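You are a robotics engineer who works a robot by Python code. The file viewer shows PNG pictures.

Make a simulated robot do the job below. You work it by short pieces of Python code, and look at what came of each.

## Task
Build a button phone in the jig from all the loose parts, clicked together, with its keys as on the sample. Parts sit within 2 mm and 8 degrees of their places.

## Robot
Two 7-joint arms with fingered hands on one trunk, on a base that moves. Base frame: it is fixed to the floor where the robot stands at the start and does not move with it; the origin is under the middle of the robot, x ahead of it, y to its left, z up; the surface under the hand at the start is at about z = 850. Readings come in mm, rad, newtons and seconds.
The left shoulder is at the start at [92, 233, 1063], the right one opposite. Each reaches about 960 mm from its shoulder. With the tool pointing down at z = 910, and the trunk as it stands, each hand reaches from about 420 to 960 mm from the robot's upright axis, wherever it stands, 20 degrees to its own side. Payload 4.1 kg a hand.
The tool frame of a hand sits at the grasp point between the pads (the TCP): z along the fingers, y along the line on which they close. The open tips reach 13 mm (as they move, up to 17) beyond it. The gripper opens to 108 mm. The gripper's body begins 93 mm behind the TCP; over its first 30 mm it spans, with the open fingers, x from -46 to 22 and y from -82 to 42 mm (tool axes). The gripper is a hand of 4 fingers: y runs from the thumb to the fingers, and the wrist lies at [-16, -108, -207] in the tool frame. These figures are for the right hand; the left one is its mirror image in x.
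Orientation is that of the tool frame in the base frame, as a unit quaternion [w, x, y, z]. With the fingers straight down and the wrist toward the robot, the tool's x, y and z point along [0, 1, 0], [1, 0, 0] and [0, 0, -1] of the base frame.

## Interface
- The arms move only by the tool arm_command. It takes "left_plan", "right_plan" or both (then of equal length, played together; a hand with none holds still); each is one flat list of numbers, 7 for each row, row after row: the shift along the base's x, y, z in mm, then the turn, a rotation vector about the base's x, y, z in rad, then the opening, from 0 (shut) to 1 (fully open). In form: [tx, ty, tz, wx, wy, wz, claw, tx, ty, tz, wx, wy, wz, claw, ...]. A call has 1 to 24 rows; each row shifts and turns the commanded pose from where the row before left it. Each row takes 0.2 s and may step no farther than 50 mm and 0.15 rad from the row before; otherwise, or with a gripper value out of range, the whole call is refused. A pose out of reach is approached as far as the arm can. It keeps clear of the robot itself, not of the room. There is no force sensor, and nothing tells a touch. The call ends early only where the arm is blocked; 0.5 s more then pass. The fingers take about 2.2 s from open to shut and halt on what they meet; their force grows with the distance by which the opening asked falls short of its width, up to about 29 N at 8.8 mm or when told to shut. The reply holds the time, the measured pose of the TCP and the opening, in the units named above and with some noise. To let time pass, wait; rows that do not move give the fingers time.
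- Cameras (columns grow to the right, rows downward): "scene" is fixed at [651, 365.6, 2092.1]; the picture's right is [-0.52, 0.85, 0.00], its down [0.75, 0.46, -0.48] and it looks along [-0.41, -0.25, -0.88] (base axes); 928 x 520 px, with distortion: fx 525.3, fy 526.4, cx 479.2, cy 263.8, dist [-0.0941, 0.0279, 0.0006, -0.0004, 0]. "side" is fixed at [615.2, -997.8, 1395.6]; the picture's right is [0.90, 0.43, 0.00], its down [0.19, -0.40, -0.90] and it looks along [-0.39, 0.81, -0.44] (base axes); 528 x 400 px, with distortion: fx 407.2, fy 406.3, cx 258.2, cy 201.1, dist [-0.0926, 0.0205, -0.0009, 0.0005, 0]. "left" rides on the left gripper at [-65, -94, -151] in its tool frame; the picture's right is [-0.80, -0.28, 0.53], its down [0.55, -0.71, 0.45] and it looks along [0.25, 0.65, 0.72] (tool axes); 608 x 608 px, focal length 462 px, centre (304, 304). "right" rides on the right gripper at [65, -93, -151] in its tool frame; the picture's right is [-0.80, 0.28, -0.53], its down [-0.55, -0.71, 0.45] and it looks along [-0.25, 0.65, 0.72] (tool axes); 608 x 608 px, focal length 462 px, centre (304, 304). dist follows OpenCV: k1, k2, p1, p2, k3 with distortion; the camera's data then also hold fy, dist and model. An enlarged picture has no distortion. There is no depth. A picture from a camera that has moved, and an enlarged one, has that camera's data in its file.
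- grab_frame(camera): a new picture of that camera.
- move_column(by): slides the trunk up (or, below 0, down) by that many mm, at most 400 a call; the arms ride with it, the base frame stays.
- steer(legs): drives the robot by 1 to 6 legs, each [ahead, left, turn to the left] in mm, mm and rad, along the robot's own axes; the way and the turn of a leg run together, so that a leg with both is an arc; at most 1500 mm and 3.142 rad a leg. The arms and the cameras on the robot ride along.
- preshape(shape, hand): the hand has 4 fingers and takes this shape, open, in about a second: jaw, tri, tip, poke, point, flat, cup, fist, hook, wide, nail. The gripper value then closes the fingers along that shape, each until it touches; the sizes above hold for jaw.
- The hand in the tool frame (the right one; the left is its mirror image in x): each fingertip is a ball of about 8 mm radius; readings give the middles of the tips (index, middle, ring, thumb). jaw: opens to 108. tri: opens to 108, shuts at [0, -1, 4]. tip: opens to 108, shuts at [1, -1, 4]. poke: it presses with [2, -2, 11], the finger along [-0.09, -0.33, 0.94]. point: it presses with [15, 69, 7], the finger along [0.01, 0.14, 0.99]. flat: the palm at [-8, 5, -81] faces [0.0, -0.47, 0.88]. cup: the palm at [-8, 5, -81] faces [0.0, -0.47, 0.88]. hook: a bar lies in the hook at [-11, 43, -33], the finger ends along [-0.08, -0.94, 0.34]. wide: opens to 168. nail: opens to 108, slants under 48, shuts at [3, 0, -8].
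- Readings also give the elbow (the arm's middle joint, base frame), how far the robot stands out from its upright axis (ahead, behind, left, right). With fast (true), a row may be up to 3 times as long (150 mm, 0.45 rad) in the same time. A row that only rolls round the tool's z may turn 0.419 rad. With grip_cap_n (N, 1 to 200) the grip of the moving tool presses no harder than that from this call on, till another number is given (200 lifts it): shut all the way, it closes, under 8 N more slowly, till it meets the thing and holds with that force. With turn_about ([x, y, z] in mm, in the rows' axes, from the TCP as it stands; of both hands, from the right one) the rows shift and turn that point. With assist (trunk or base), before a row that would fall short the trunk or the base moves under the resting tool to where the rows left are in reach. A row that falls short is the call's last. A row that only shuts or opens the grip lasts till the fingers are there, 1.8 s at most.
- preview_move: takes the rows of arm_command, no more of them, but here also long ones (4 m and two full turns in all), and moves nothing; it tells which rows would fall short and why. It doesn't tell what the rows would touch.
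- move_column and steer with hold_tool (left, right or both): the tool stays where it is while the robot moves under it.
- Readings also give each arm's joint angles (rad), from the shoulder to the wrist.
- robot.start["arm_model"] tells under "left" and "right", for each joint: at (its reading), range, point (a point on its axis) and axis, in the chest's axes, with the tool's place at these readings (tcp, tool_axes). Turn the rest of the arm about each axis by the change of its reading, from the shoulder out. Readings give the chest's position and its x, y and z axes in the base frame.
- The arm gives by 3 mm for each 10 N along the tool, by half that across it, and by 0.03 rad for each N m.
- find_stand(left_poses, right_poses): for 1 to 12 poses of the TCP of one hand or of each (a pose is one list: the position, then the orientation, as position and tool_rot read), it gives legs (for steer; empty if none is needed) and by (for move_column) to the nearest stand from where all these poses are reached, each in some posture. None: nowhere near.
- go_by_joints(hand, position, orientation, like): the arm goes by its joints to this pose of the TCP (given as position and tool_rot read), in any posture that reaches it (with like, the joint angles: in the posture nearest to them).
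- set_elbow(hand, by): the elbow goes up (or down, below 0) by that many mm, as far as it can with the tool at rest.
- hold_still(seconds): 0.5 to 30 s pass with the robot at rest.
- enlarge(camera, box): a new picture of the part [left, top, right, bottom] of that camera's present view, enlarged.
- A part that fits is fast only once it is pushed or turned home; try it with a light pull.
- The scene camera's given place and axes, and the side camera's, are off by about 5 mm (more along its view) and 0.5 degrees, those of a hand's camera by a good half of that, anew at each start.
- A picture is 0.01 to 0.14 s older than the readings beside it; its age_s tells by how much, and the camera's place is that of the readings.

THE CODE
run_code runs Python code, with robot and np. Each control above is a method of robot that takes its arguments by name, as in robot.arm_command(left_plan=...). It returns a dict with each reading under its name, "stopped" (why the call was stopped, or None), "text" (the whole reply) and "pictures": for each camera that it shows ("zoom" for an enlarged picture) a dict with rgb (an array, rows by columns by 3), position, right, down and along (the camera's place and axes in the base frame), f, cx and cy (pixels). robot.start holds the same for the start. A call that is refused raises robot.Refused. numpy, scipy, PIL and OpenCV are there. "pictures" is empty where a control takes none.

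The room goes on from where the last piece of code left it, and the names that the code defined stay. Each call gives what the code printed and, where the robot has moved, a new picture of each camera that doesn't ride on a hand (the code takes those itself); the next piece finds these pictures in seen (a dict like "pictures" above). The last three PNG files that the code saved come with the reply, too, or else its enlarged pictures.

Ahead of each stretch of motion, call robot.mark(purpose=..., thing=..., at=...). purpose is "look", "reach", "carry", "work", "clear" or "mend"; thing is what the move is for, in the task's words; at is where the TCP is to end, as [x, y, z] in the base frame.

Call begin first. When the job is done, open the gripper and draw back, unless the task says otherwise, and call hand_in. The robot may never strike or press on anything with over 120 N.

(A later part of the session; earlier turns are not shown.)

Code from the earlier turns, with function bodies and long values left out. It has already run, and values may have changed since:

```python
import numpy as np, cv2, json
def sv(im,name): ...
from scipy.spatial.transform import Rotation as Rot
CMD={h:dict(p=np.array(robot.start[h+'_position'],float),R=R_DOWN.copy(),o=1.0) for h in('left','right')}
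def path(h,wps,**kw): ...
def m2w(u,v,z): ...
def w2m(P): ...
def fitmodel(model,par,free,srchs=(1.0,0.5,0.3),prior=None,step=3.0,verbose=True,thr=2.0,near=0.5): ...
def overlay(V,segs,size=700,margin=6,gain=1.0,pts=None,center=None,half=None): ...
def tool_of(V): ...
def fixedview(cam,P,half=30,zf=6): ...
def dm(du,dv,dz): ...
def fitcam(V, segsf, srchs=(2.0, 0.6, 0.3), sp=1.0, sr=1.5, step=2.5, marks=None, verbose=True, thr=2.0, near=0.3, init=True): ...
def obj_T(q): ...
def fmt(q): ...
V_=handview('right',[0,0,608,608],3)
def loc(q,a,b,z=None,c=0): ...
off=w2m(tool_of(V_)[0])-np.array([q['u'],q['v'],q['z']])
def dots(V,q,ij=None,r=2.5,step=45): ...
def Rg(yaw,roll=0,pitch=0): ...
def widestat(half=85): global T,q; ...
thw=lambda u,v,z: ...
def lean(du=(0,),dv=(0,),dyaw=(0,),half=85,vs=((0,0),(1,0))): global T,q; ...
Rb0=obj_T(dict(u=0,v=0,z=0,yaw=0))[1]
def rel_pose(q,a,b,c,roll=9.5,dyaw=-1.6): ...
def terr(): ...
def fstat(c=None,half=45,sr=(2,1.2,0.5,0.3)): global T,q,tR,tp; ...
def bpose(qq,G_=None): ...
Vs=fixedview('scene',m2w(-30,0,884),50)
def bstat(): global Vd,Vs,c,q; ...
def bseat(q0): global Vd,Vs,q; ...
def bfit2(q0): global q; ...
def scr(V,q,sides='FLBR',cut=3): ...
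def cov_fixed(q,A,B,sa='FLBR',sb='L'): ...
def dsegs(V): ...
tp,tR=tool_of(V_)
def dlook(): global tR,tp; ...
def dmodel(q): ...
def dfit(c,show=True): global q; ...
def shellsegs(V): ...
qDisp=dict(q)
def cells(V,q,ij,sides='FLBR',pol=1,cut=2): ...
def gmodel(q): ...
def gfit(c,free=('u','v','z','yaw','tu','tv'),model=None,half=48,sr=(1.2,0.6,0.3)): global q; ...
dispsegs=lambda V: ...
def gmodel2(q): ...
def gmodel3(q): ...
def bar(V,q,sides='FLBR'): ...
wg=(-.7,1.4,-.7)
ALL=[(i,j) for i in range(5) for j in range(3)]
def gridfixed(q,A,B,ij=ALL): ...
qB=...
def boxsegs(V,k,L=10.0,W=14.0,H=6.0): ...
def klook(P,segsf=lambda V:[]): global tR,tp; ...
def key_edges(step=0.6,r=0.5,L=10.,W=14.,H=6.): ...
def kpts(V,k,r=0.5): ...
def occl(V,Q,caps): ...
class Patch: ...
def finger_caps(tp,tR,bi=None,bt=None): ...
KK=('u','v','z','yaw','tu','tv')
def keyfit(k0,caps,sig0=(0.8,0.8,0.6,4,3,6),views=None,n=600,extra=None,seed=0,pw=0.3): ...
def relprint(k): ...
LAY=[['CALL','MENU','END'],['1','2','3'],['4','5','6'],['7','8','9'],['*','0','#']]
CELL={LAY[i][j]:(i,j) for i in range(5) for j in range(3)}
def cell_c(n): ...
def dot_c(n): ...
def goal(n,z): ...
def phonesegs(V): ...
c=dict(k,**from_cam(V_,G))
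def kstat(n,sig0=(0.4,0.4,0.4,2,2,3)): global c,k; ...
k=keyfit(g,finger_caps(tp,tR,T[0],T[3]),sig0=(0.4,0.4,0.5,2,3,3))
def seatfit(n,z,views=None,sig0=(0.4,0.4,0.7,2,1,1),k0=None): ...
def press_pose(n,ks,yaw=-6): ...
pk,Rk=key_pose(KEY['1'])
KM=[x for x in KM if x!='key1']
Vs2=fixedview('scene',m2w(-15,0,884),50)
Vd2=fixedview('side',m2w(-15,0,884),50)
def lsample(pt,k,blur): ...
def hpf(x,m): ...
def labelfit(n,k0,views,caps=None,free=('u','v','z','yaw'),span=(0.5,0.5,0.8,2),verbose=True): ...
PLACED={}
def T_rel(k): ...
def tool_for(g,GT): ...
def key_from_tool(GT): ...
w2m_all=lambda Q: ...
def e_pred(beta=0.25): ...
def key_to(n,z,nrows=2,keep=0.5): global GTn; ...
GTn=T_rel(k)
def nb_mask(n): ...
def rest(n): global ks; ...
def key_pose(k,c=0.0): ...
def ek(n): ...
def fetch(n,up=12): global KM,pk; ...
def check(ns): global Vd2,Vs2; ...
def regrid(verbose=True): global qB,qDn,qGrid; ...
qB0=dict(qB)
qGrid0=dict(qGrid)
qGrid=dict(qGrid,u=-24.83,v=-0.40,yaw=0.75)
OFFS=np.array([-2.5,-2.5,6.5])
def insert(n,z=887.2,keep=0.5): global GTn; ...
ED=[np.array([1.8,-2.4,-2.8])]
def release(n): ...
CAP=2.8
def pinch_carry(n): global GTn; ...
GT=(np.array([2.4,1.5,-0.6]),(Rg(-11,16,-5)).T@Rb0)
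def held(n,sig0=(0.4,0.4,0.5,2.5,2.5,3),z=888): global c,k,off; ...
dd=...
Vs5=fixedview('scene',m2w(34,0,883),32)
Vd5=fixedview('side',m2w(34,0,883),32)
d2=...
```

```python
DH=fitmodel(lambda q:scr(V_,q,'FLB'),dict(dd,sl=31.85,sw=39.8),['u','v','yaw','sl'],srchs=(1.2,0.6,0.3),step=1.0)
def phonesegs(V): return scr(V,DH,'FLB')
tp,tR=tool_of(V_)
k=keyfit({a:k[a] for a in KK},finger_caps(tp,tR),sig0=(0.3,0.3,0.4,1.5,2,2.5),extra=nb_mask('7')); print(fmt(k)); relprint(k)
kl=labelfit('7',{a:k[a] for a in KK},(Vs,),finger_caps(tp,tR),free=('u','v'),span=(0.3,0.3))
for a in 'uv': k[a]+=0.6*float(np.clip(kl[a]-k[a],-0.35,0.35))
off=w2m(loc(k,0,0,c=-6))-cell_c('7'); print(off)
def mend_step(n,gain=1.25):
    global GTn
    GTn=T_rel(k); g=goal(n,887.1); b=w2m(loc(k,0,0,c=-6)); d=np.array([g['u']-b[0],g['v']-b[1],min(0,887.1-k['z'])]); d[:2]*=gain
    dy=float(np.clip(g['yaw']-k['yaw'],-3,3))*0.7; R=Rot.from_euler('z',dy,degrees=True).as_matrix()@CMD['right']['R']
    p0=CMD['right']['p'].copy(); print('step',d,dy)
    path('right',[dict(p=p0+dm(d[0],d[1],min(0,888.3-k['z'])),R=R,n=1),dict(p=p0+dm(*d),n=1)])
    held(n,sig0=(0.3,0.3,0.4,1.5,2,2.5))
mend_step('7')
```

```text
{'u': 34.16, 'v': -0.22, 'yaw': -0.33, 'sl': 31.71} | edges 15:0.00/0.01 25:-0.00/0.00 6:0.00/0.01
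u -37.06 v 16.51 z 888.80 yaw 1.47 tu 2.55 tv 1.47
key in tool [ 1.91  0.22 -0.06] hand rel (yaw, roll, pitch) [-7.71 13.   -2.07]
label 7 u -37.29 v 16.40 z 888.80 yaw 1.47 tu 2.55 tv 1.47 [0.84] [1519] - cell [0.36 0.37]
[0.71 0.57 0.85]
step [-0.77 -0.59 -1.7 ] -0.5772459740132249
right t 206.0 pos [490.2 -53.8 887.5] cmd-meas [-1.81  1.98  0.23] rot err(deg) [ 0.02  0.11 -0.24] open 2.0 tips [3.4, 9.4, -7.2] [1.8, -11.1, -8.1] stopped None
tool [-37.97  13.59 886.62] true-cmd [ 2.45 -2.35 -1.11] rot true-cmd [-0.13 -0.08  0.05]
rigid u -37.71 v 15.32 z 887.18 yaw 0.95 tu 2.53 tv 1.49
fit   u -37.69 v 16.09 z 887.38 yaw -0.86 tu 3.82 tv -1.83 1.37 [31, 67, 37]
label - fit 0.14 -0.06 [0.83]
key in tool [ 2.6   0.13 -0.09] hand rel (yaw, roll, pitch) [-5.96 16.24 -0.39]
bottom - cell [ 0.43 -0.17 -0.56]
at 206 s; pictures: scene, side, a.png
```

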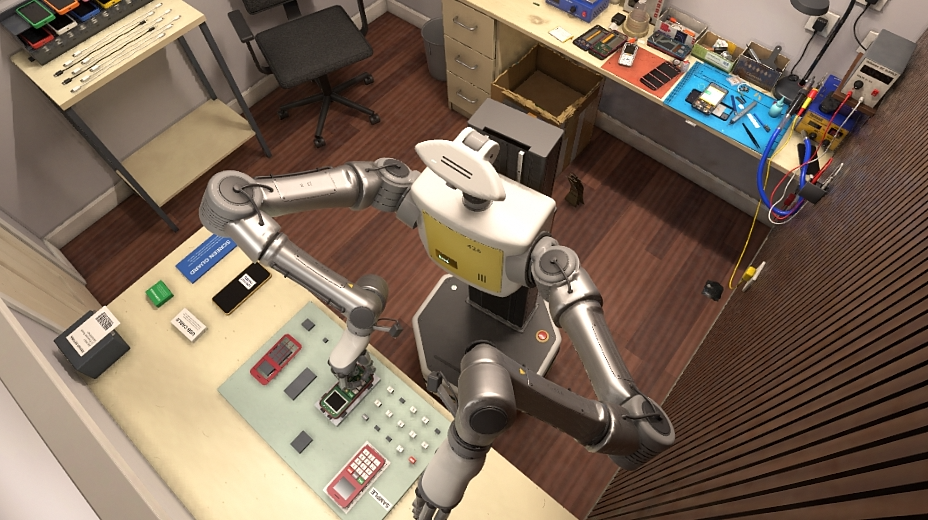

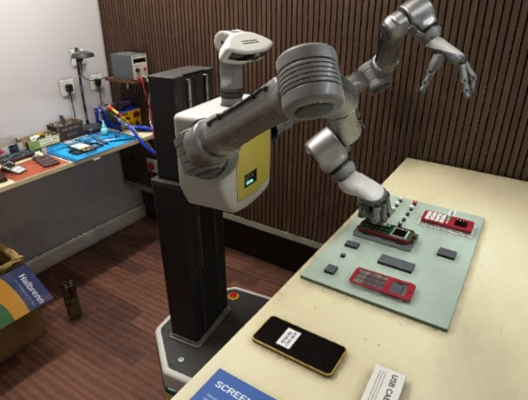

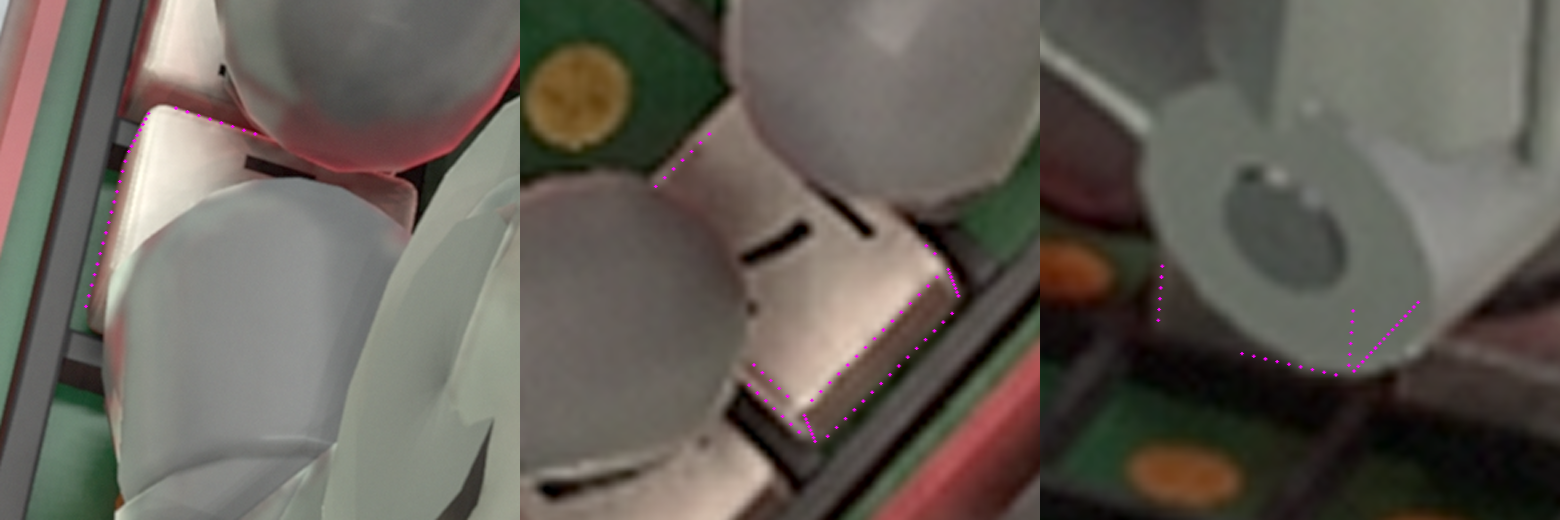

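```python
ED.append(np.array([2.3,-1.8,-1.3]))
release('7'); im=fetch('*'); sv(np.vstack([im,check(['CALL','1','4','7'])]),'a.png'); regrid()
```

```text
right t 207.1 pos [489.3 -52.1 890.3] cmd-meas [-1.2   0.32  2.43] rot err(deg) [ 0.09  0.02 -0.25] open 5.0 tips [3.3, 11.3, -6.4] [2.0, -11.6, -9.2] stopped None
right t 209.3 pos [565.  107.6 871.7] cmd-meas [0.37 1.24 2.31] rot err(deg) [ 0.15 -0.12 -0.15] open 8.5 tips [3.3, 11.9, -7.8] [1.4, -12.8, -9.4] stopped None
tool [ 12.42 182.94 872.41] true-cmd [ 0.06 -3.16 -1.6 ] rot true-cmd [-0.16  0.15  0.06]
off target [-1.41 -0.34  1.18]
label CALL u 0.44 v 16.58 z 885.45 yaw -0.14 tu 0.00 tv 0.00 [0.99 0.95] [2835, 2835] - cell [0.29 0.05]
label 1 u -12.02 v 16.34 z 885.36 yaw 0.59 tu 0.00 tv 0.00 [1.   0.99] [2835, 2835] - cell [ 0.43 -0.03]
label 4 u -24.87 v 16.24 z 885.36 yaw -1.45 tu 0.00 tv 0.00 [0.99 0.98] [2835, 2835] - cell [0.18 0.04]
label 7 u -37.66 v 16.22 z 885.28 yaw 0.47 tu 0.00 tv 0.00 [0.99 0.99] [2835, 2835] - cell [-0.01  0.18]
board u 0.22 v -0.26 z 879.60 yaw -0.02 tu 0.00 tv 0.00 | display u 34.35 v -0.07 z 882.70 yaw -0.37 tu 0.00 tv 0.00
at 209 s; pictures: scene, side, a.png
```

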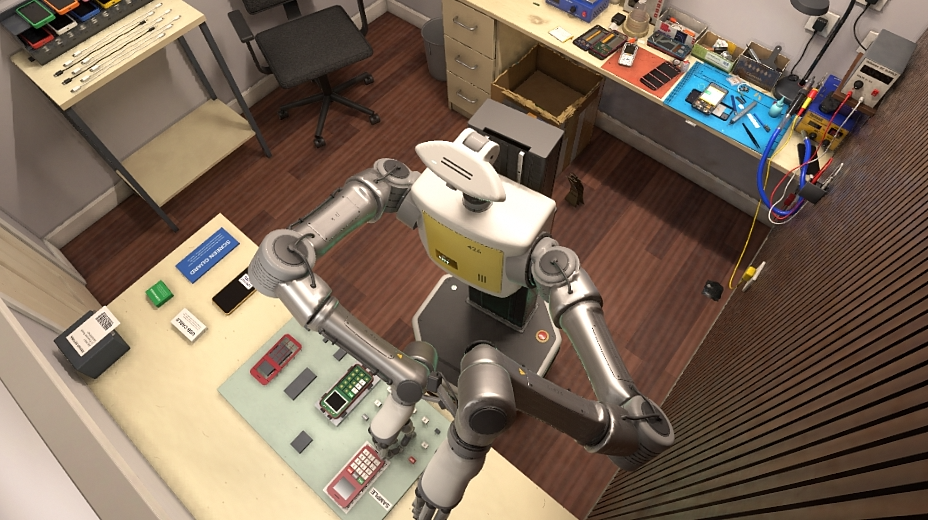

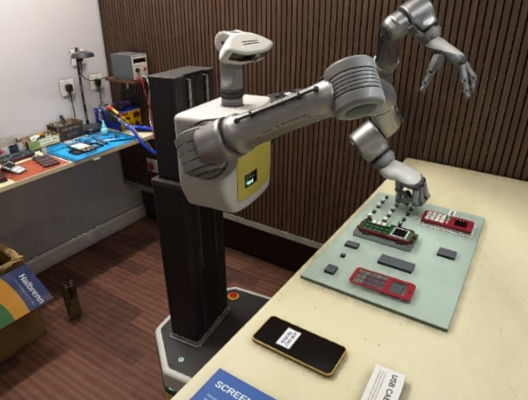

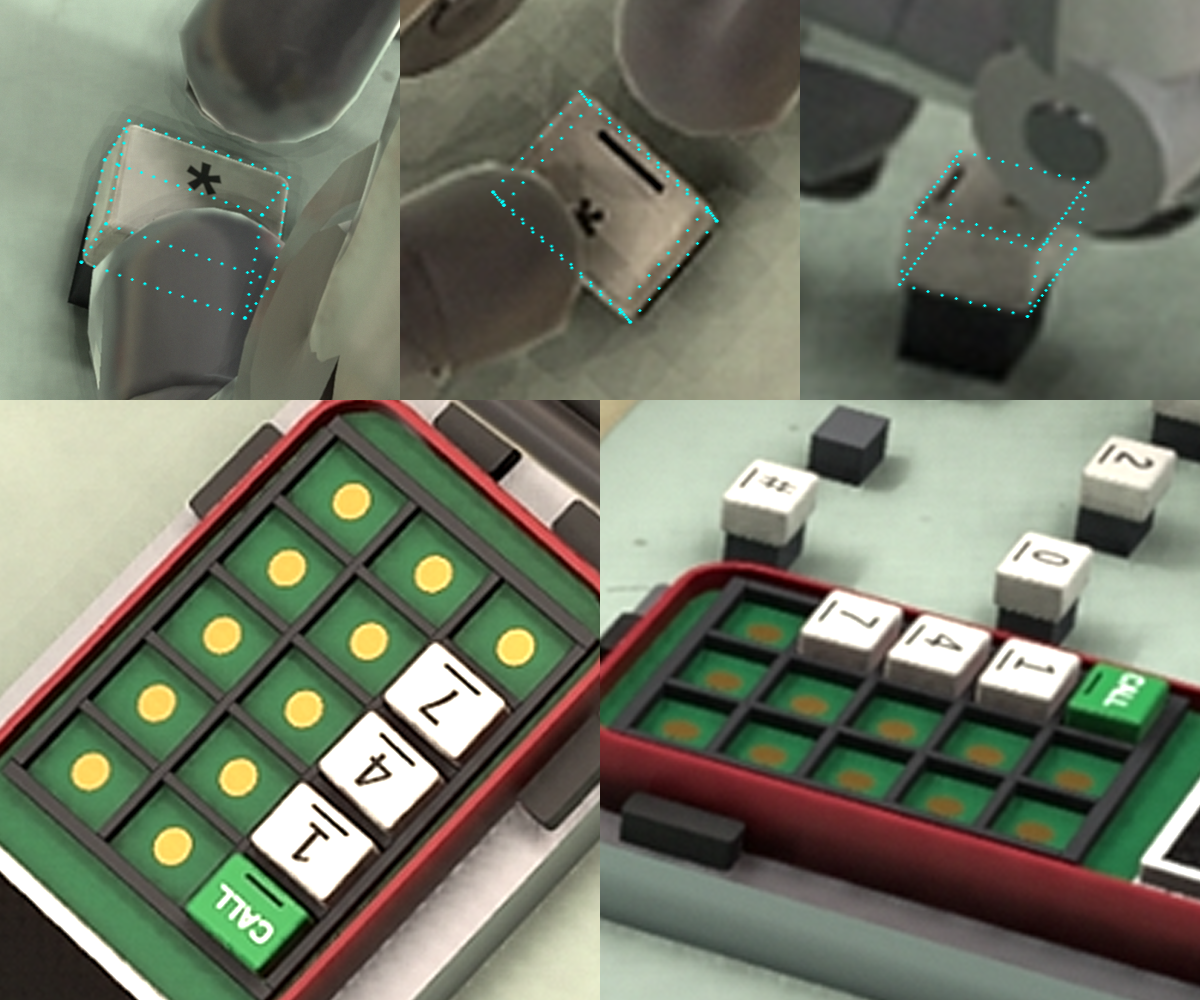

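```python
GT=(np.array([2.1,0.6,-0.2]),(Rg(-7.5,13.8,-4)).T@Rb0)
def insert(n,z=887.0,keep=0.5):
    global GTn
    GTn=T_rel(k); g0=goal(n,z); g=dict(g0,tu=k['tu']*keep,tv=k['tv']*keep)
    b=w2m(loc(g,0,0,c=-6)); g['u']+=g0['u']-b[0]; g['v']+=g0['v']-b[1]
    l=w2m(tp)-w2m(V_.cmd['p']); e=np.mean(ED[-5:],0); e[2]=l[2]+0.15; HOV.append(l)
    ph,Rh=tool_for(g,GTn); p=ph-dm(*e); R=Rh@tR.T@V_.cmd['R']; print('step',w2m(p)-w2m(CMD['right']['p']))
    path('right',[dict(p=p+dm(*(OFFS*0.7)),R=R,n=1),dict(p=p+dm(*(OFFS*0.25)),n=1),dict(p=p,n=1)])
    held(n,sig0=(0.3,0.3,0.4,1.5,2,2.5)); ED.append(w2m(tp)-w2m(V_.cmd['p']))
HOV=[]
def is_in(): return off[2]<-0.35 and max(abs(off[0]),abs(off[1]))<0.62 and abs(k['yaw']-0.7)<3.5 and abs(k['tu'])<6 and abs(k['tv'])<8
def grip_ok():
    p,R=T_rel(k); return np.linalg.norm(p-GT[0])<2.2 and np.degrees(np.linalg.norm(Rot.from_matrix(R@GT[1].T).as_rotvec()))<11 and k['score']>0.75
def place(n,nxt):
    pinch_carry(n); held(n,z=893); ims=[k['im']]
    if not grip_ok(): print('GRIP?'); return
    insert(n); ims.append(k['im'])
    for i in range(2):
        if is_in() or np.hypot(*off[:2])>2.2: break
        mend_step(n); ims[-1]=k['im']
    sv(cv2.resize(np.vstack(ims),None,fx=0.7,fy=0.7,interpolation=cv2.INTER_AREA),'a.png')
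    if not is_in(): print('NOT IN'); return
    finish(n,nxt)
def finish(n,nxt):
    release(n); PLACED[n]=goal(n,885.4)
    if nxt:
        im=fetch(nxt); i,j=CELL[n]; old=dict(PLACED); im2=check([n]+([LAY[i-1][j]] if i else []))
        for nn in PLACED:
            if 'ncc' in PLACED[nn] and min(PLACED[nn]['ncc'])<0.9: PLACED[nn]=old[nn]
        sv(np.vstack([im,im2]),'b.png'); regrid()
place('*','MENU')
```

```text
right t 210.7 pos [566.7 107.  872. ] cmd-meas [0.12 1.97 0.83] rot err(deg) [ 0.14 -0.14  0.01] open 4.1 tips [2.3, 9.8, -8.3] [1.9, -10.7, -8.8] stopped None
right t 213.1 pos [474.4 -53.5 893.4] cmd-meas [-1.24  1.65  1.61] rot err(deg) [ 0.08  0.   -0.15] open 3.0 tips [2.8, 9.5, -6.9] [1.9, -10.7, -8.8] stopped None
tool [-54.95  11.45 891.88] true-cmd [ 0.54 -2.25 -3.14] rot true-cmd [-0.14  0.08  0.04]
rigid u -54.16 v 13.36 z 892.61 yaw 0.68 tu -0.06 tv -0.15
fit   u -53.48 v 12.33 z 892.74 yaw 2.40 tu 0.56 tv -1.98 1.46 [24, 52, 45]
label - fit 0.42 -0.60 [0.42]
key in tool [ 1.2   1.41 -0.5 ] hand rel (yaw, roll, pitch) [-9.31 15.51 -3.09]
bottom - cell [-3.17 -3.74  4.79]
step [ 1.76  3.69 -5.9 ]
right t 213.9 pos [476.5 -51.2 888.6] cmd-meas [-1.07  2.75  0.52] rot err(deg) [ 0.24 -0.01 -0.14] open 3.0 tips [2.8, 9.5, -6.9] [1.9, -10.7, -8.8] stopped None
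tool [-53.24  14.49 887.66] true-cmd [ 0.49 -2.91 -1.46] rot true-cmd [-0.29  0.01  0.08]
rigid u -51.74 v 15.31 z 888.53 yaw 0.69 tu 0.37 tv -1.13
fit   u -51.70 v 15.41 z 889.61 yaw 0.38 tu 0.47 tv -1.15 1.43 [25, 51, 42]
label - fit 0.46 -0.34 [0.4]
key in tool [ 1.56  1.51 -1.52] hand rel (yaw, roll, pitch) [-8.99 15.52 -3.  ]
bottom - cell [-1.41 -0.58  1.66]
step [ 1.87  0.91 -2.51] 0.18768715941565714
right t 214.5 pos [478.6 -50.  887.2] cmd-meas [-1.18  2.18 -0.6 ] rot err(deg) [ 0.25 -0.01 -0.05] open 2.9 tips [2.8, 9.5, -6.9] [1.9, -10.7, -8.8] stopped None
tool [-50.55  14.92 885.76] true-cmd [ 1.3  -3.39 -0.85] rot true-cmd [-0.28 -0.03 -0.07]
rigid u -49.02 v 15.84 z 887.71 yaw 0.43 tu 0.51 tv -1.13
fit   u -49.37 v 15.79 z 887.78 yaw 2.12 tu 2.02 tv -1.04 1.43 [24, 61, 34]
label - fit 0.09 -0.31 [0.61]
key in tool [ 1.31  1.25 -1.68] hand rel (yaw, roll, pitch) [-10.64  15.12  -1.51]
bottom - cell [ 1.14 -0.37 -0.17]
step [-1.31  0.65 -0.68] -1.0274415120905338
right t 215.2 pos [476.7 -48.7 885.6] cmd-meas [-0.48  1.71  0.32] rot err(deg) [ 0.34 -0.14 -0.09] open 3.6 tips [2.8, 9.5, -6.9] [1.9, -10.7, -8.8] stopped None
tool [-52.15  15.89 885.62] true-cmd [ 1.01 -3.07 -0.3 ] rot true-cmd [-0.38  0.04  0.07]
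rigid u -50.91 v 16.55 z 887.65 yaw 1.23 tu 1.96 tv -1.14
fit   u -50.80 v 16.68 z 887.02 yaw 0.62 tu 4.78 tv -3.89 1.46 [16, 60, 32]
label - fit -0.07 -0.10 [0.55]
key in tool [ 1.3   1.29 -1.03] hand rel (yaw, roll, pitch) [-9.9  17.36  1.74]
bottom - cell [-0.06  0.41 -0.9 ]
right t 217.6 pos [476.8 -48.  888.5] cmd-meas [-0.88  1.06  2.42] rot err(deg) [ 0.43 -0.08 -0.08] open 5.0 tips [2.2, 11.3, -7.8] [2.2, -10.5, -8.1] stopped None
right t 219.5 pos [550.   -3.6 874.2] cmd-meas [-0.43  2.72  0.19] rot err(deg) [ 0.39 -0.09  0.03] open 8.0 tips [3.4, 10.8, -6.8] [2.2, -12.7, -8.5] stopped None
tool [ 14.92  72.81 873.26] true-cmd [ 2.22 -2.44 -1.13] rot true-cmd [-0.47  0.08  0.  ]
off target [1.09 0.48 2.03]
label * u -50.74 v 16.51 z 885.35 yaw 0.46 tu 0.00 tv 0.00 [0.02 0.98] [2835, 2835] - cell [-0.49  0.64]
label 7 u -37.82 v 15.99 z 885.44 yaw -0.64 tu 0.00 tv 0.00 [0.02 0.99] [2835, 2835] - cell [-0.18 -0.04]
board u -0.00 v -1.16 z 879.60 yaw -1.09 tu 0.00 tv 0.00 | display u 33.82 v -0.59 z 882.70 yaw -0.44 tu 0.00 tv 0.00
at 219 s; pictures: scene, side, a.png, b.png
```

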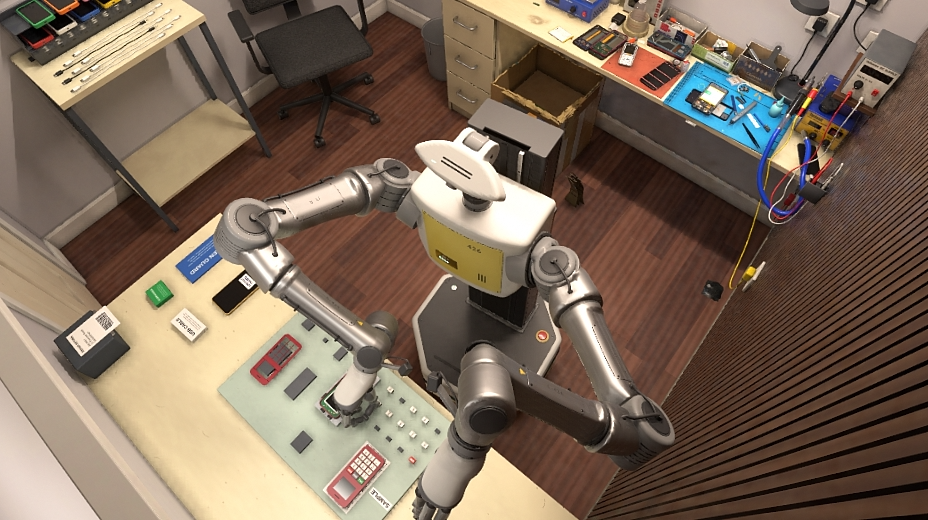

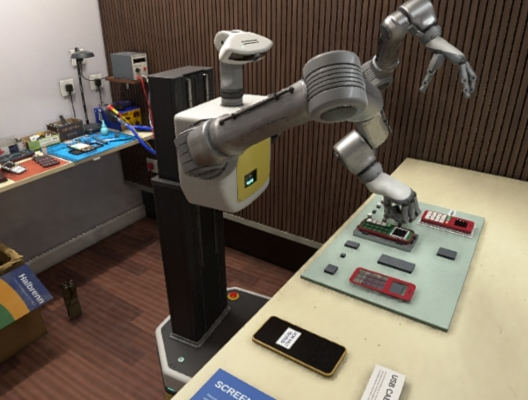

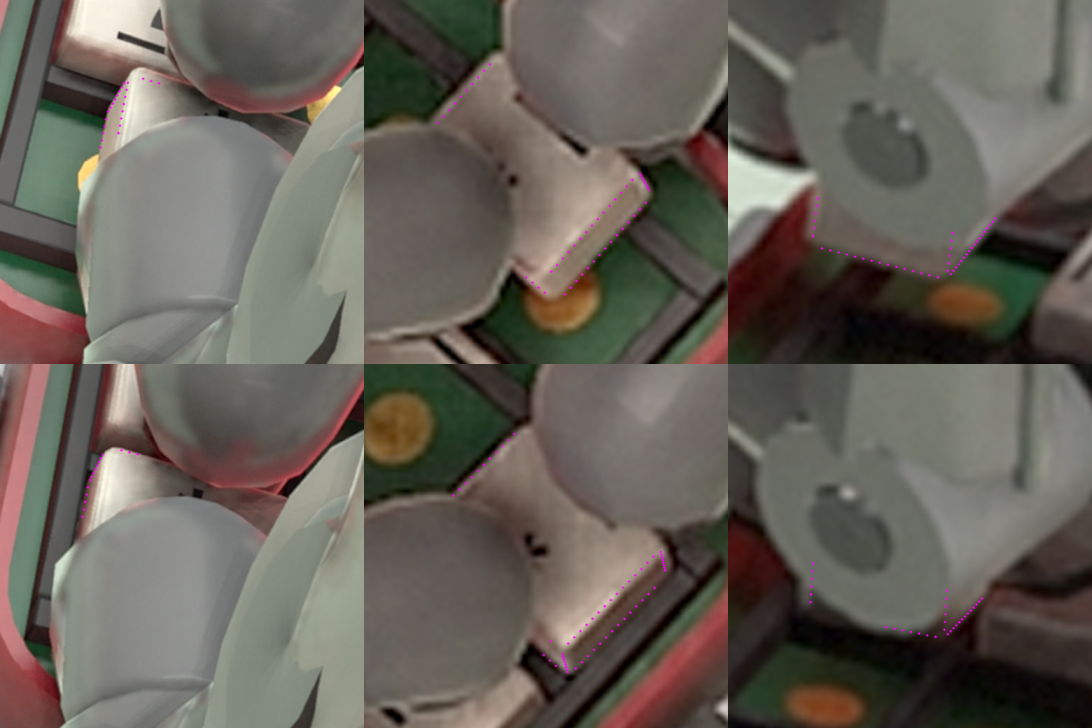

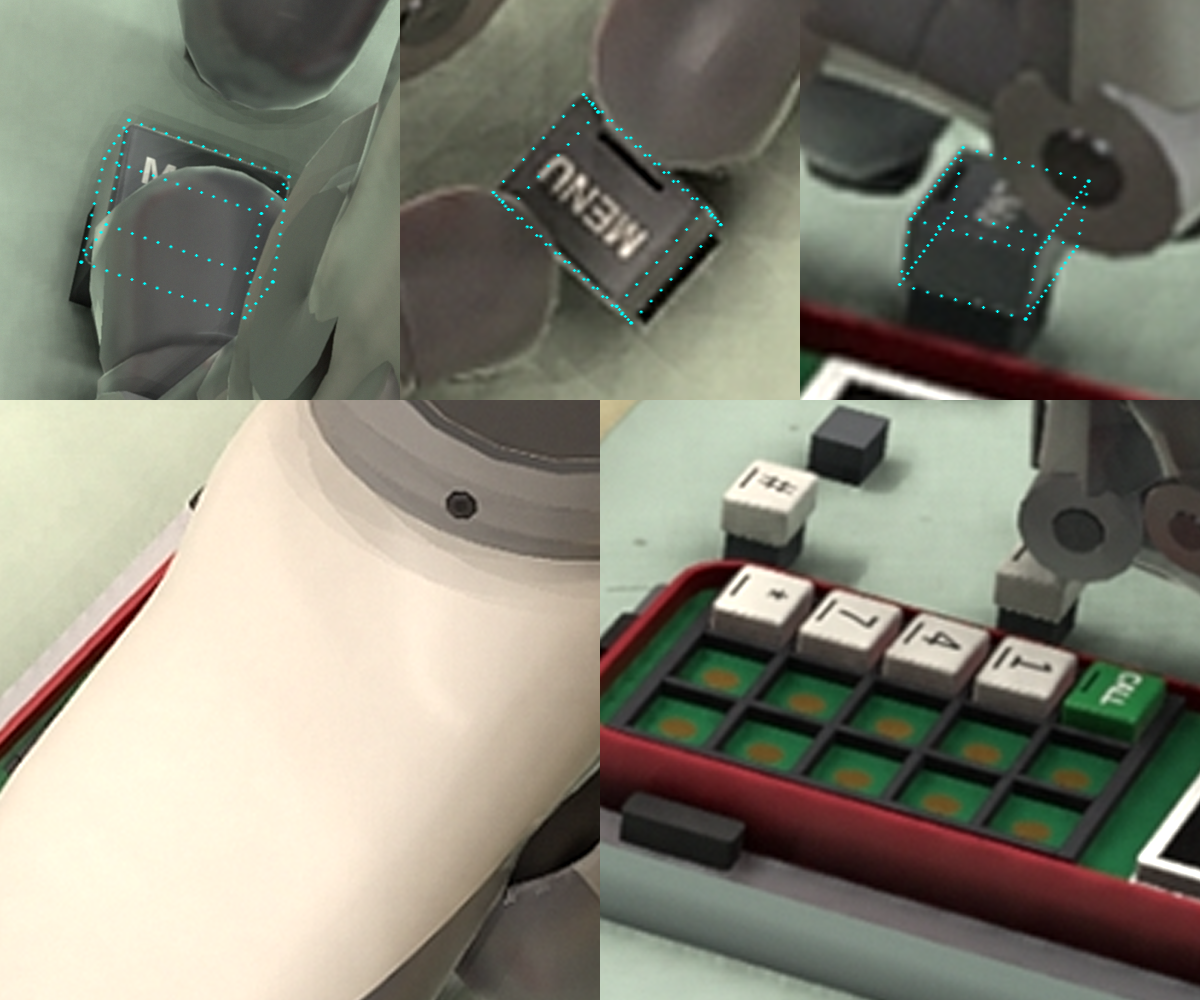

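```python
qB=dict(qB0)
DOT_IN_GRID=(obj_T(qGrid0)[1].T@(obj_T(qB0)[0]-obj_T(qGrid0)[0]),qB0['yaw']-qGrid0['yaw'])
DH_IN_GRID=(obj_T(qGrid)[1].T@(obj_T(DH)[0]-obj_T(qGrid)[0]),DH['yaw']-qGrid['yaw'])
def attach(qg,rel,q0): m=w2m(loc(qg,rel[0][0],rel[0][1])); return dict(q0,u=m[0],v=m[1],yaw=qg['yaw']+rel[1])
def scene_clear(V,ij):
    ok=[]
    for (i,j) in ij:
        c=V.sample(V.norm(np.array([[loc(qB,0.24-12.6*i+a,16.6*(1-j)+b) for a,b in((0,0),(1.5,0),(-1.5,0),(0,1.5),(0,-1.5))]])))[0].astype(float)
        if ((c[:,0]-c[:,2])>60).all() and ((c[:,1]-c[:,2])>35).all(): ok.append((i,j))
    return ok
def regrid(fresh=False,skip=()):
    global qGrid,qB,DH,Vs2,Vd2
    if fresh: Vs2=fixedview('scene',m2w(-25,0,884),45); Vd2=fixedview('side',m2w(-25,0,884),45)
    free=[x for x in ALL if LAY[x[0]][x[1]] not in PLACED and x not in skip]; sc=scene_clear(Vs2,free)
    outer=lambda q:[(Vd2,loc(q,32.8,-22),loc(q,32.8,-2),0)][:0]
    if len(free)+len(sc)<2: print('grid kept'); return
    g=fitmodel(lambda q:[s+(wg,) for s in cells(Vd2,q,free,sides='FR')]+dots(Vs2,attach(q,DOT_IN_GRID,qB0),sc,r=2.62,step=30),qGrid,['u','v','yaw'],prior=dict(u=1,v=1,yaw=0.25),srchs=(1.0,0.5,0.3),step=1.5,verbose=False)
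    print('grid',fmt(g),'dots seen',len(sc),'moved %.2f %.2f %.2f'%tuple(g[a]-qGrid[a] for a in('u','v','yaw')))
    qGrid=g; qB=attach(g,DOT_IN_GRID,qB0); DH=attach(g,DH_IN_GRID,DH)
regrid()
sv(overlay(Vd2,cells(Vd2,qGrid,[x for x in ALL if x[1]>0],sides='FR'),900,center=m2w(-25,0,884),half=42,gain=1.5),'a.png')
```

```text
grid u -25.27 v -0.21 z 881.96 yaw 0.61 tu 0.00 tv 0.00 dots seen 0 moved -0.44 0.19 -0.14
at 219 s; pictures: a.png
```

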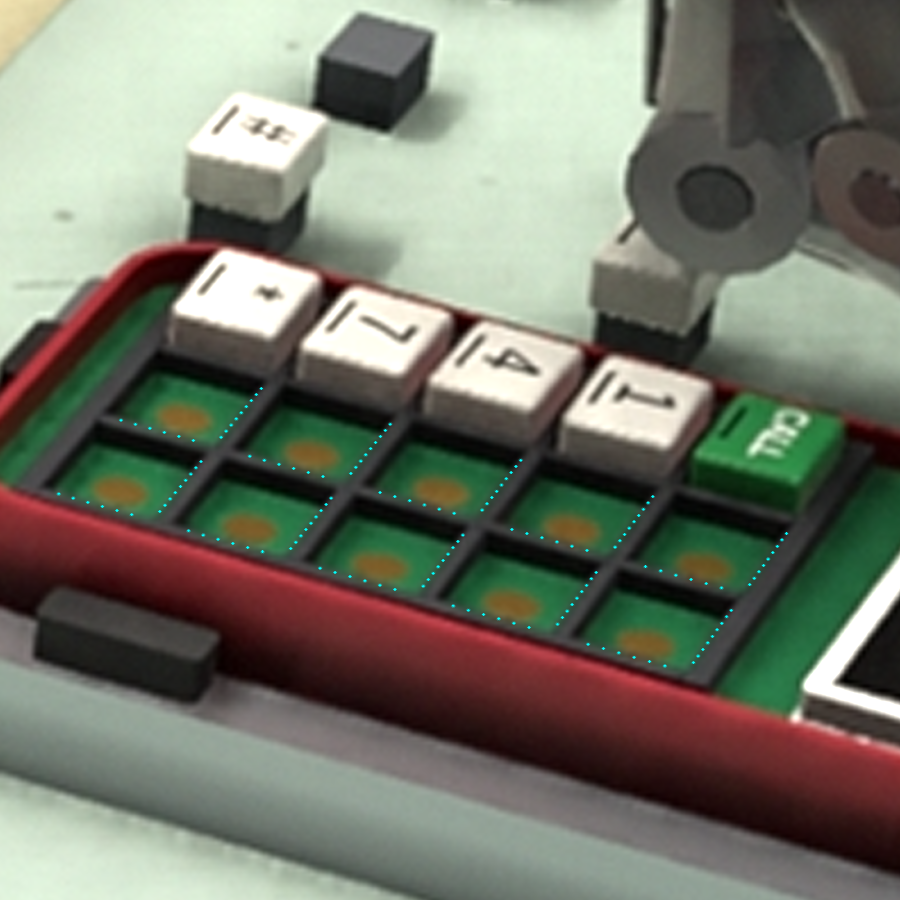

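```python
def goal(n,z):
    c=0.85*cell_c(n)+0.15*dot_c(n); return dict(u=c[0],v=c[1],z=z,yaw=qGrid['yaw']-0.1,tu=0,tv=0)
def insert(n,z=887.2,keep=0.5):
    global GTn
    GTn=T_rel(k); g0=goal(n,z); g=dict(g0,tu=k['tu']*keep,tv=k['tv']*keep)
    b=w2m(loc(g,0,0,c=-6)); g['u']+=g0['u']-b[0]; g['v']+=g0['v']-b[1]
    l=w2m(tp)-w2m(V_.cmd['p']); m=np.mean(ED[-5:],0); e=m+np.array([0.85,0.45,0.35])*(l-m); HOV.append(l)
    ph,Rh=tool_for(g,GTn); p=ph-dm(*e); R=Rh@tR.T@V_.cmd['R']; print('step',w2m(p)-w2m(CMD['right']['p']))
    path('right',[dict(p=p+dm(*(OFFS*0.7)),R=R,n=1),dict(p=p+dm(*(OFFS*0.25)),n=1),dict(p=p,n=1)])
    held(n,sig0=(0.3,0.3,0.4,1.5,2,2.5)); ED.append(w2m(tp)-w2m(V_.cmd['p']))
_ms=mend_step
def mend_step(n): _ms(n,gain=1.0)
def finish(n,nxt):
    release(n); PLACED[n]=goal(n,885.4)
    if nxt:
        im=fetch(nxt); i,j=CELL[n]; old=dict(PLACED); im2=check([n]+([LAY[i-1][j]] if i else []))
        for nn in PLACED:
            if 'ncc' in PLACED[nn] and min(PLACED[nn]['ncc'])<0.9: PLACED[nn]=old[nn]
        sv(np.vstack([im,im2]),'b.png'); regrid()
place('MENU','2')
```

```text
right t 221.0 pos [550.4  -2.6 872.3] cmd-meas [-1.97  1.41  0.06] rot err(deg) [ 0.39 -0.09  0.03] open 3.0 tips [2.6, 9.3, -6.7] [1.4, -9.9, -9.6] stopped None
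right t 223.0 pos [521.1 -77.9 894.7] cmd-meas [-0.16  3.14  0.12] rot err(deg) [0.15 0.04 0.04] open 3.3 tips [2.6, 9.3, -6.7] [1.4, -9.9, -9.6] stopped None
tool [ -3.35  -5.88 893.11] true-cmd [ 1.53 -3.87 -1.71] rot true-cmd [-0.15 -0.09 -0.04]
rigid u -2.56 v -3.97 z 893.84 yaw 0.48 tu 0.11 tv -0.14
fit   u -1.69 v -3.60 z 894.04 yaw 0.82 tu 3.11 tv -2.13 0.89 [39, 55, 42]
label - fit 0.42 -0.04 [0.86]
key in tool [ 2.59  1.64 -0.21] hand rel (yaw, roll, pitch) [-7.85 15.36 -0.76]
bottom - cell [-1.08 -3.9   6.09]
step [ 1.22  2.96 -6.74]
right t 224.1 pos [522.6 -74.1 887.2] cmd-meas [-0.02  2.09  0.88] rot err(deg) [-0.19 -0.07 -0.3 ] open 3.0 tips [2.6, 9.3, -6.7] [1.4, -9.9, -9.6] stopped None
tool [ -3.36  -2.19 887.02] true-cmd [ 0.3  -3.14 -1.06] rot true-cmd [0.14 0.01 0.22]
rigid u -1.47 v 0.05 z 887.95 yaw 0.76 tu 1.41 tv -0.78
fit   u -1.94 v -0.71 z 887.58 yaw 2.40 tu -0.05 tv -3.20 0.81 [19, 53, 45]
label - fit 0.41 -0.03 [0.83]
key in tool [ 1.72  1.46 -0.07] hand rel (yaw, roll, pitch) [-9.59 17.95 -1.79]
bottom - cell [-1.65 -1.12 -0.37]
step [ 1.66  1.09 -0.48] -1.3203806760058097
right t 224.6 pos [524.4 -72.5 886.3] cmd-meas [-0.02  1.33  1.3 ] rot err(deg) [-0.09 -0.11 -0.14] open 3.3 tips [2.6, 9.3, -6.7] [1.4, -9.9, -9.6] stopped None
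tool [ -1.25  -0.62 885.38] true-cmd [ 0.74 -2.67 -2.22] rot true-cmd [0.12 0.06 0.04]
rigid u 0.41 v 0.79 z 885.94 yaw 0.90 tu -0.10 tv -3.23
fit   u 0.24 v 0.78 z 886.61 yaw 1.41 tu -1.78 tv -1.40 1.02 [28, 42, 11]
label - fit 0.31 -0.12 [0.69]
key in tool [ 1.82  1.51 -0.74] hand rel (yaw, roll, pitch) [-10.1   16.44  -3.73]
bottom - cell [ 0.32  0.5  -1.34]
right t 225.7 pos [524.2 -74.3 892.2] cmd-meas [-0.11  3.18  0.4 ] rot err(deg) [-0.09 -0.11 -0.14] open 6.1 tips [3.4, 10.9, -6.9] [1.9, -11.4, -8.9] stopped None
right t 227.7 pos [515.3  40.4 871.7] cmd-meas [-1.44  1.5   2.32] rot err(deg) [ 0.15 -0.12 -0.15] open 7.7 tips [3.2, 11.8, -7.2] [0.9, -11.5, -8.5] stopped None
tool [-27.06 110.45 871.58] true-cmd [ 1.79 -1.93 -2.44] rot true-cmd [-0.14  0.18  0.06]
off target [0.45 0.82 0.35]
label MENU u 0.20 v 0.21 z 885.29 yaw 0.72 tu 0.00 tv 0.00 [0.99 0.96] [2835, 2835] - cell [0.27 0.15]
grid u -25.03 v -0.01 z 881.96 yaw 0.59 tu 0.00 tv 0.00 dots seen 9 moved 0.25 0.20 -0.02
at 228 s; pictures: scene, side, a.png, b.png
```

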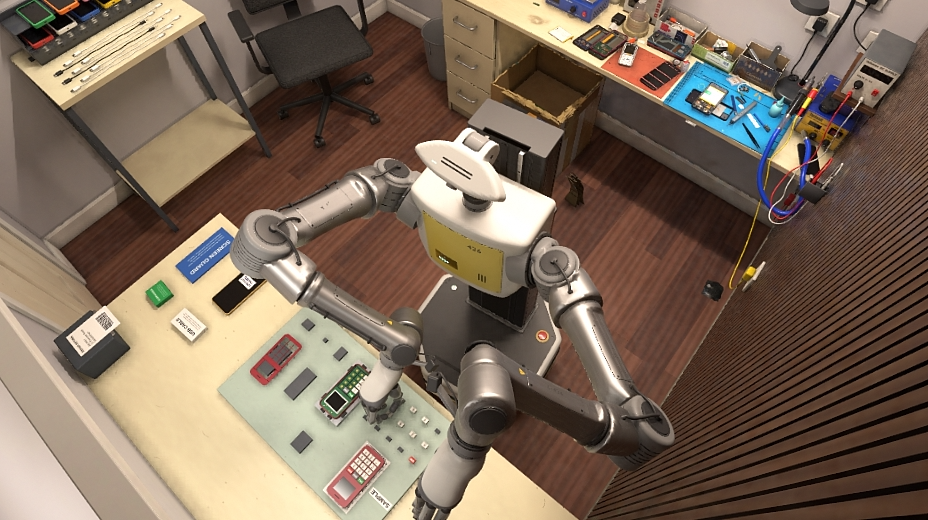

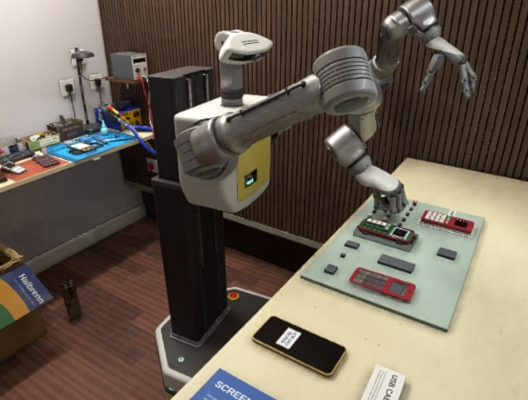

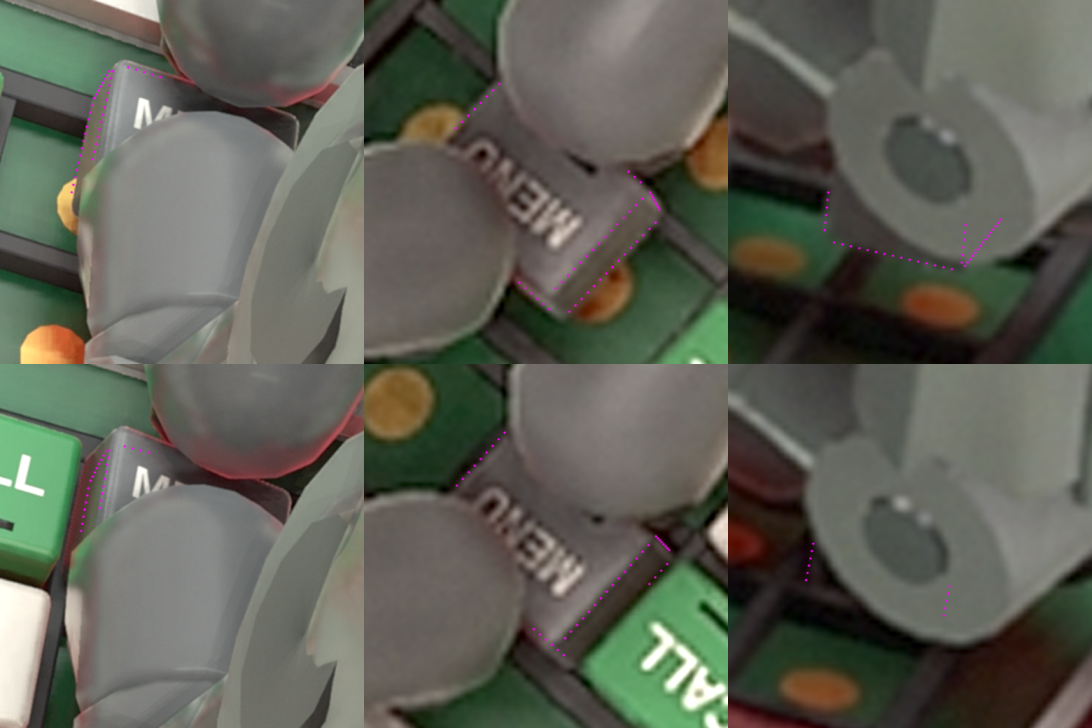

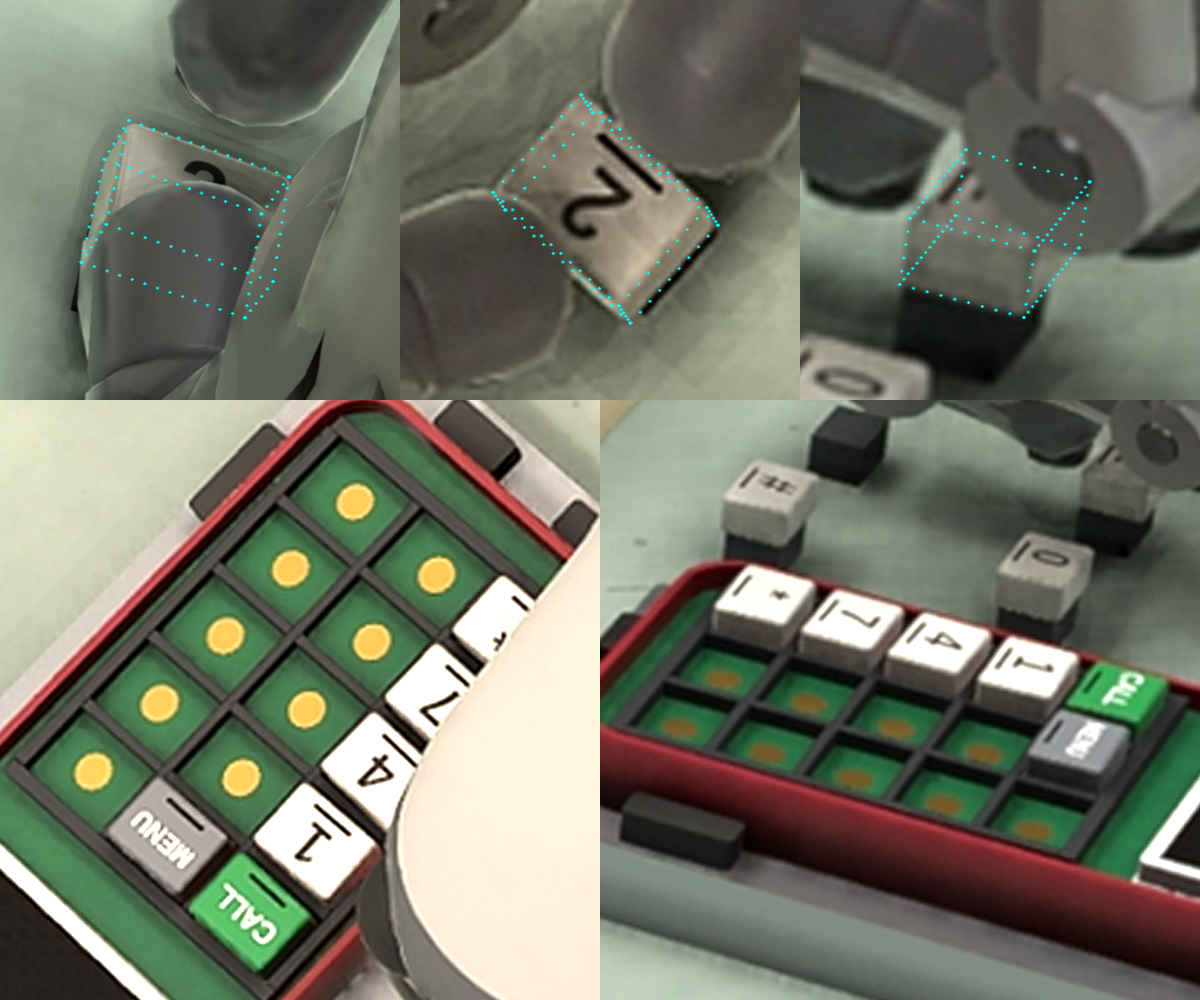

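```python
place('2','5')
```

```text
right t 229.2 pos [514.1  40.4 870.9] cmd-meas [-0.81  0.76  2.77] rot err(deg) [ 0.15 -0.12 -0.15] open 2.2 tips [2.9, 9.9, -7.6] [1.6, -9.5, -8.0] stopped None
right t 231.2 pos [511.2 -74.3 892.5] cmd-meas [-2.14  1.57  2.12] rot err(deg) [ 0.28 -0.29 -0.17] open 2.2 tips [2.9, 9.9, -7.6] [1.6, -9.5, -8.0] stopped None
tool [-14.75  -3.08 893.1 ] true-cmd [ 2.18 -1.35 -1.52] rot true-cmd [-0.24  0.19  0.13]
rigid u -13.96 v -1.17 z 893.83 yaw 0.62 tu -0.15 tv -0.26
fit   u -13.68 v -1.98 z 893.94 yaw -1.06 tu 1.55 tv -0.76 1.45 [27, 52, 45]
label - fit 0.16 -0.19 [0.87]
key in tool [ 1.27  1.1  -0.48] hand rel (yaw, roll, pitch) [-5.83 14.12 -2.26]
bottom - cell [-0.99 -2.3   5.99]
step [ 1.24  2.89 -6.64]
right t 232.2 pos [511.6 -72.8 887.1] cmd-meas [-0.89  2.75  0.88] rot err(deg) [ 0.13  0.01 -0.02] open 2.2 tips [2.9, 9.9, -7.6] [1.6, -9.5, -8.0] stopped None
tool [-14.01  -1.04 886.6 ] true-cmd [ 1.67 -2.19 -1.38] rot true-cmd [-0.13  0.01 -0.05]
rigid u -12.86 v -0.03 z 887.44 yaw 0.30 tu 0.93 tv -0.25
fit   u -13.17 v 0.13 z 888.03 yaw 1.08 tu 0.37 tv -0.93 1.19 [26, 52, 44]
label - fit 0.19 0.11 [0.88]
key in tool [ 1.61  0.91 -1.02] hand rel (yaw, roll, pitch) [-6.64 14.85 -2.73]
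bottom - cell [-0.59 -0.02  0.07]
step [ 0.6   0.02 -0.93] -0.4123573434040118
right t 233.0 pos [512.7 -72.3 885.8] cmd-meas [-1.39  2.18  1.25] rot err(deg) [ 0.26 -0.05 -0.02] open 2.9 tips [4.1, 8.3, -7.5] [2.2, -11.2, -8.8] stopped None
tool [-13.17  -1.4  885.34] true-cmd [ 1.91 -2.57 -1.71] rot true-cmd [-0.23  0.   -0.15]
rigid u -12.21 v -0.17 z 886.76 yaw 0.56 tu 0.39 tv -1.02
fit   u -11.87 v -0.02 z 887.19 yaw 2.69 tu -2.69 tv -5.46 1.39 [17, 53, 33]
label - fit -0.05 0.28 [0.84]
key in tool [ 2.05  1.2  -1.33] hand rel (yaw, roll, pitch) [-9.27 19.71 -5.04]
bottom - cell [ 0.28 -0.56 -0.74]
right t 235.6 pos [514.4 -73.  892.1] cmd-meas [-3.39  2.92 -0.05] rot err(deg) [ 0.26 -0.05 -0.02] open 6.1 tips [2.9, 11.1, -6.9] [2.3, -11.2, -8.3] stopped None
right t 237.9 pos [477.2  81.1 872.7] cmd-meas [-0.29  2.9   1.48] rot err(deg) [0.14 0.01 0.27] open 8.4 tips [3.0, 12.5, -7.4] [1.3, -12.9, -9.1] stopped None
tool [-70.66 145.67 871.43] true-cmd [ 0.88 -2.98 -2.75] rot true-cmd [-0.09  0.09 -0.22]
off target [-0.4  -0.61  0.2 ]
label 2 u -12.22 v 0.17 z 885.40 yaw 1.79 tu 0.00 tv 0.00 [1.   0.99] [2835, 2835] - cell [0.21 0.05]
label MENU u 0.74 v -0.22 z 885.30 yaw 0.78 tu 0.00 tv 0.00 [0.99 0.96] [2835, 2835] - cell [ 0.57 -0.47]
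grid u -24.86 v -0.38 z 881.96 yaw 0.74 tu 0.00 tv 0.00 dots seen 8 moved 0.17 -0.37 0.15
at 238 s; pictures: scene, side, a.png, b.png
```

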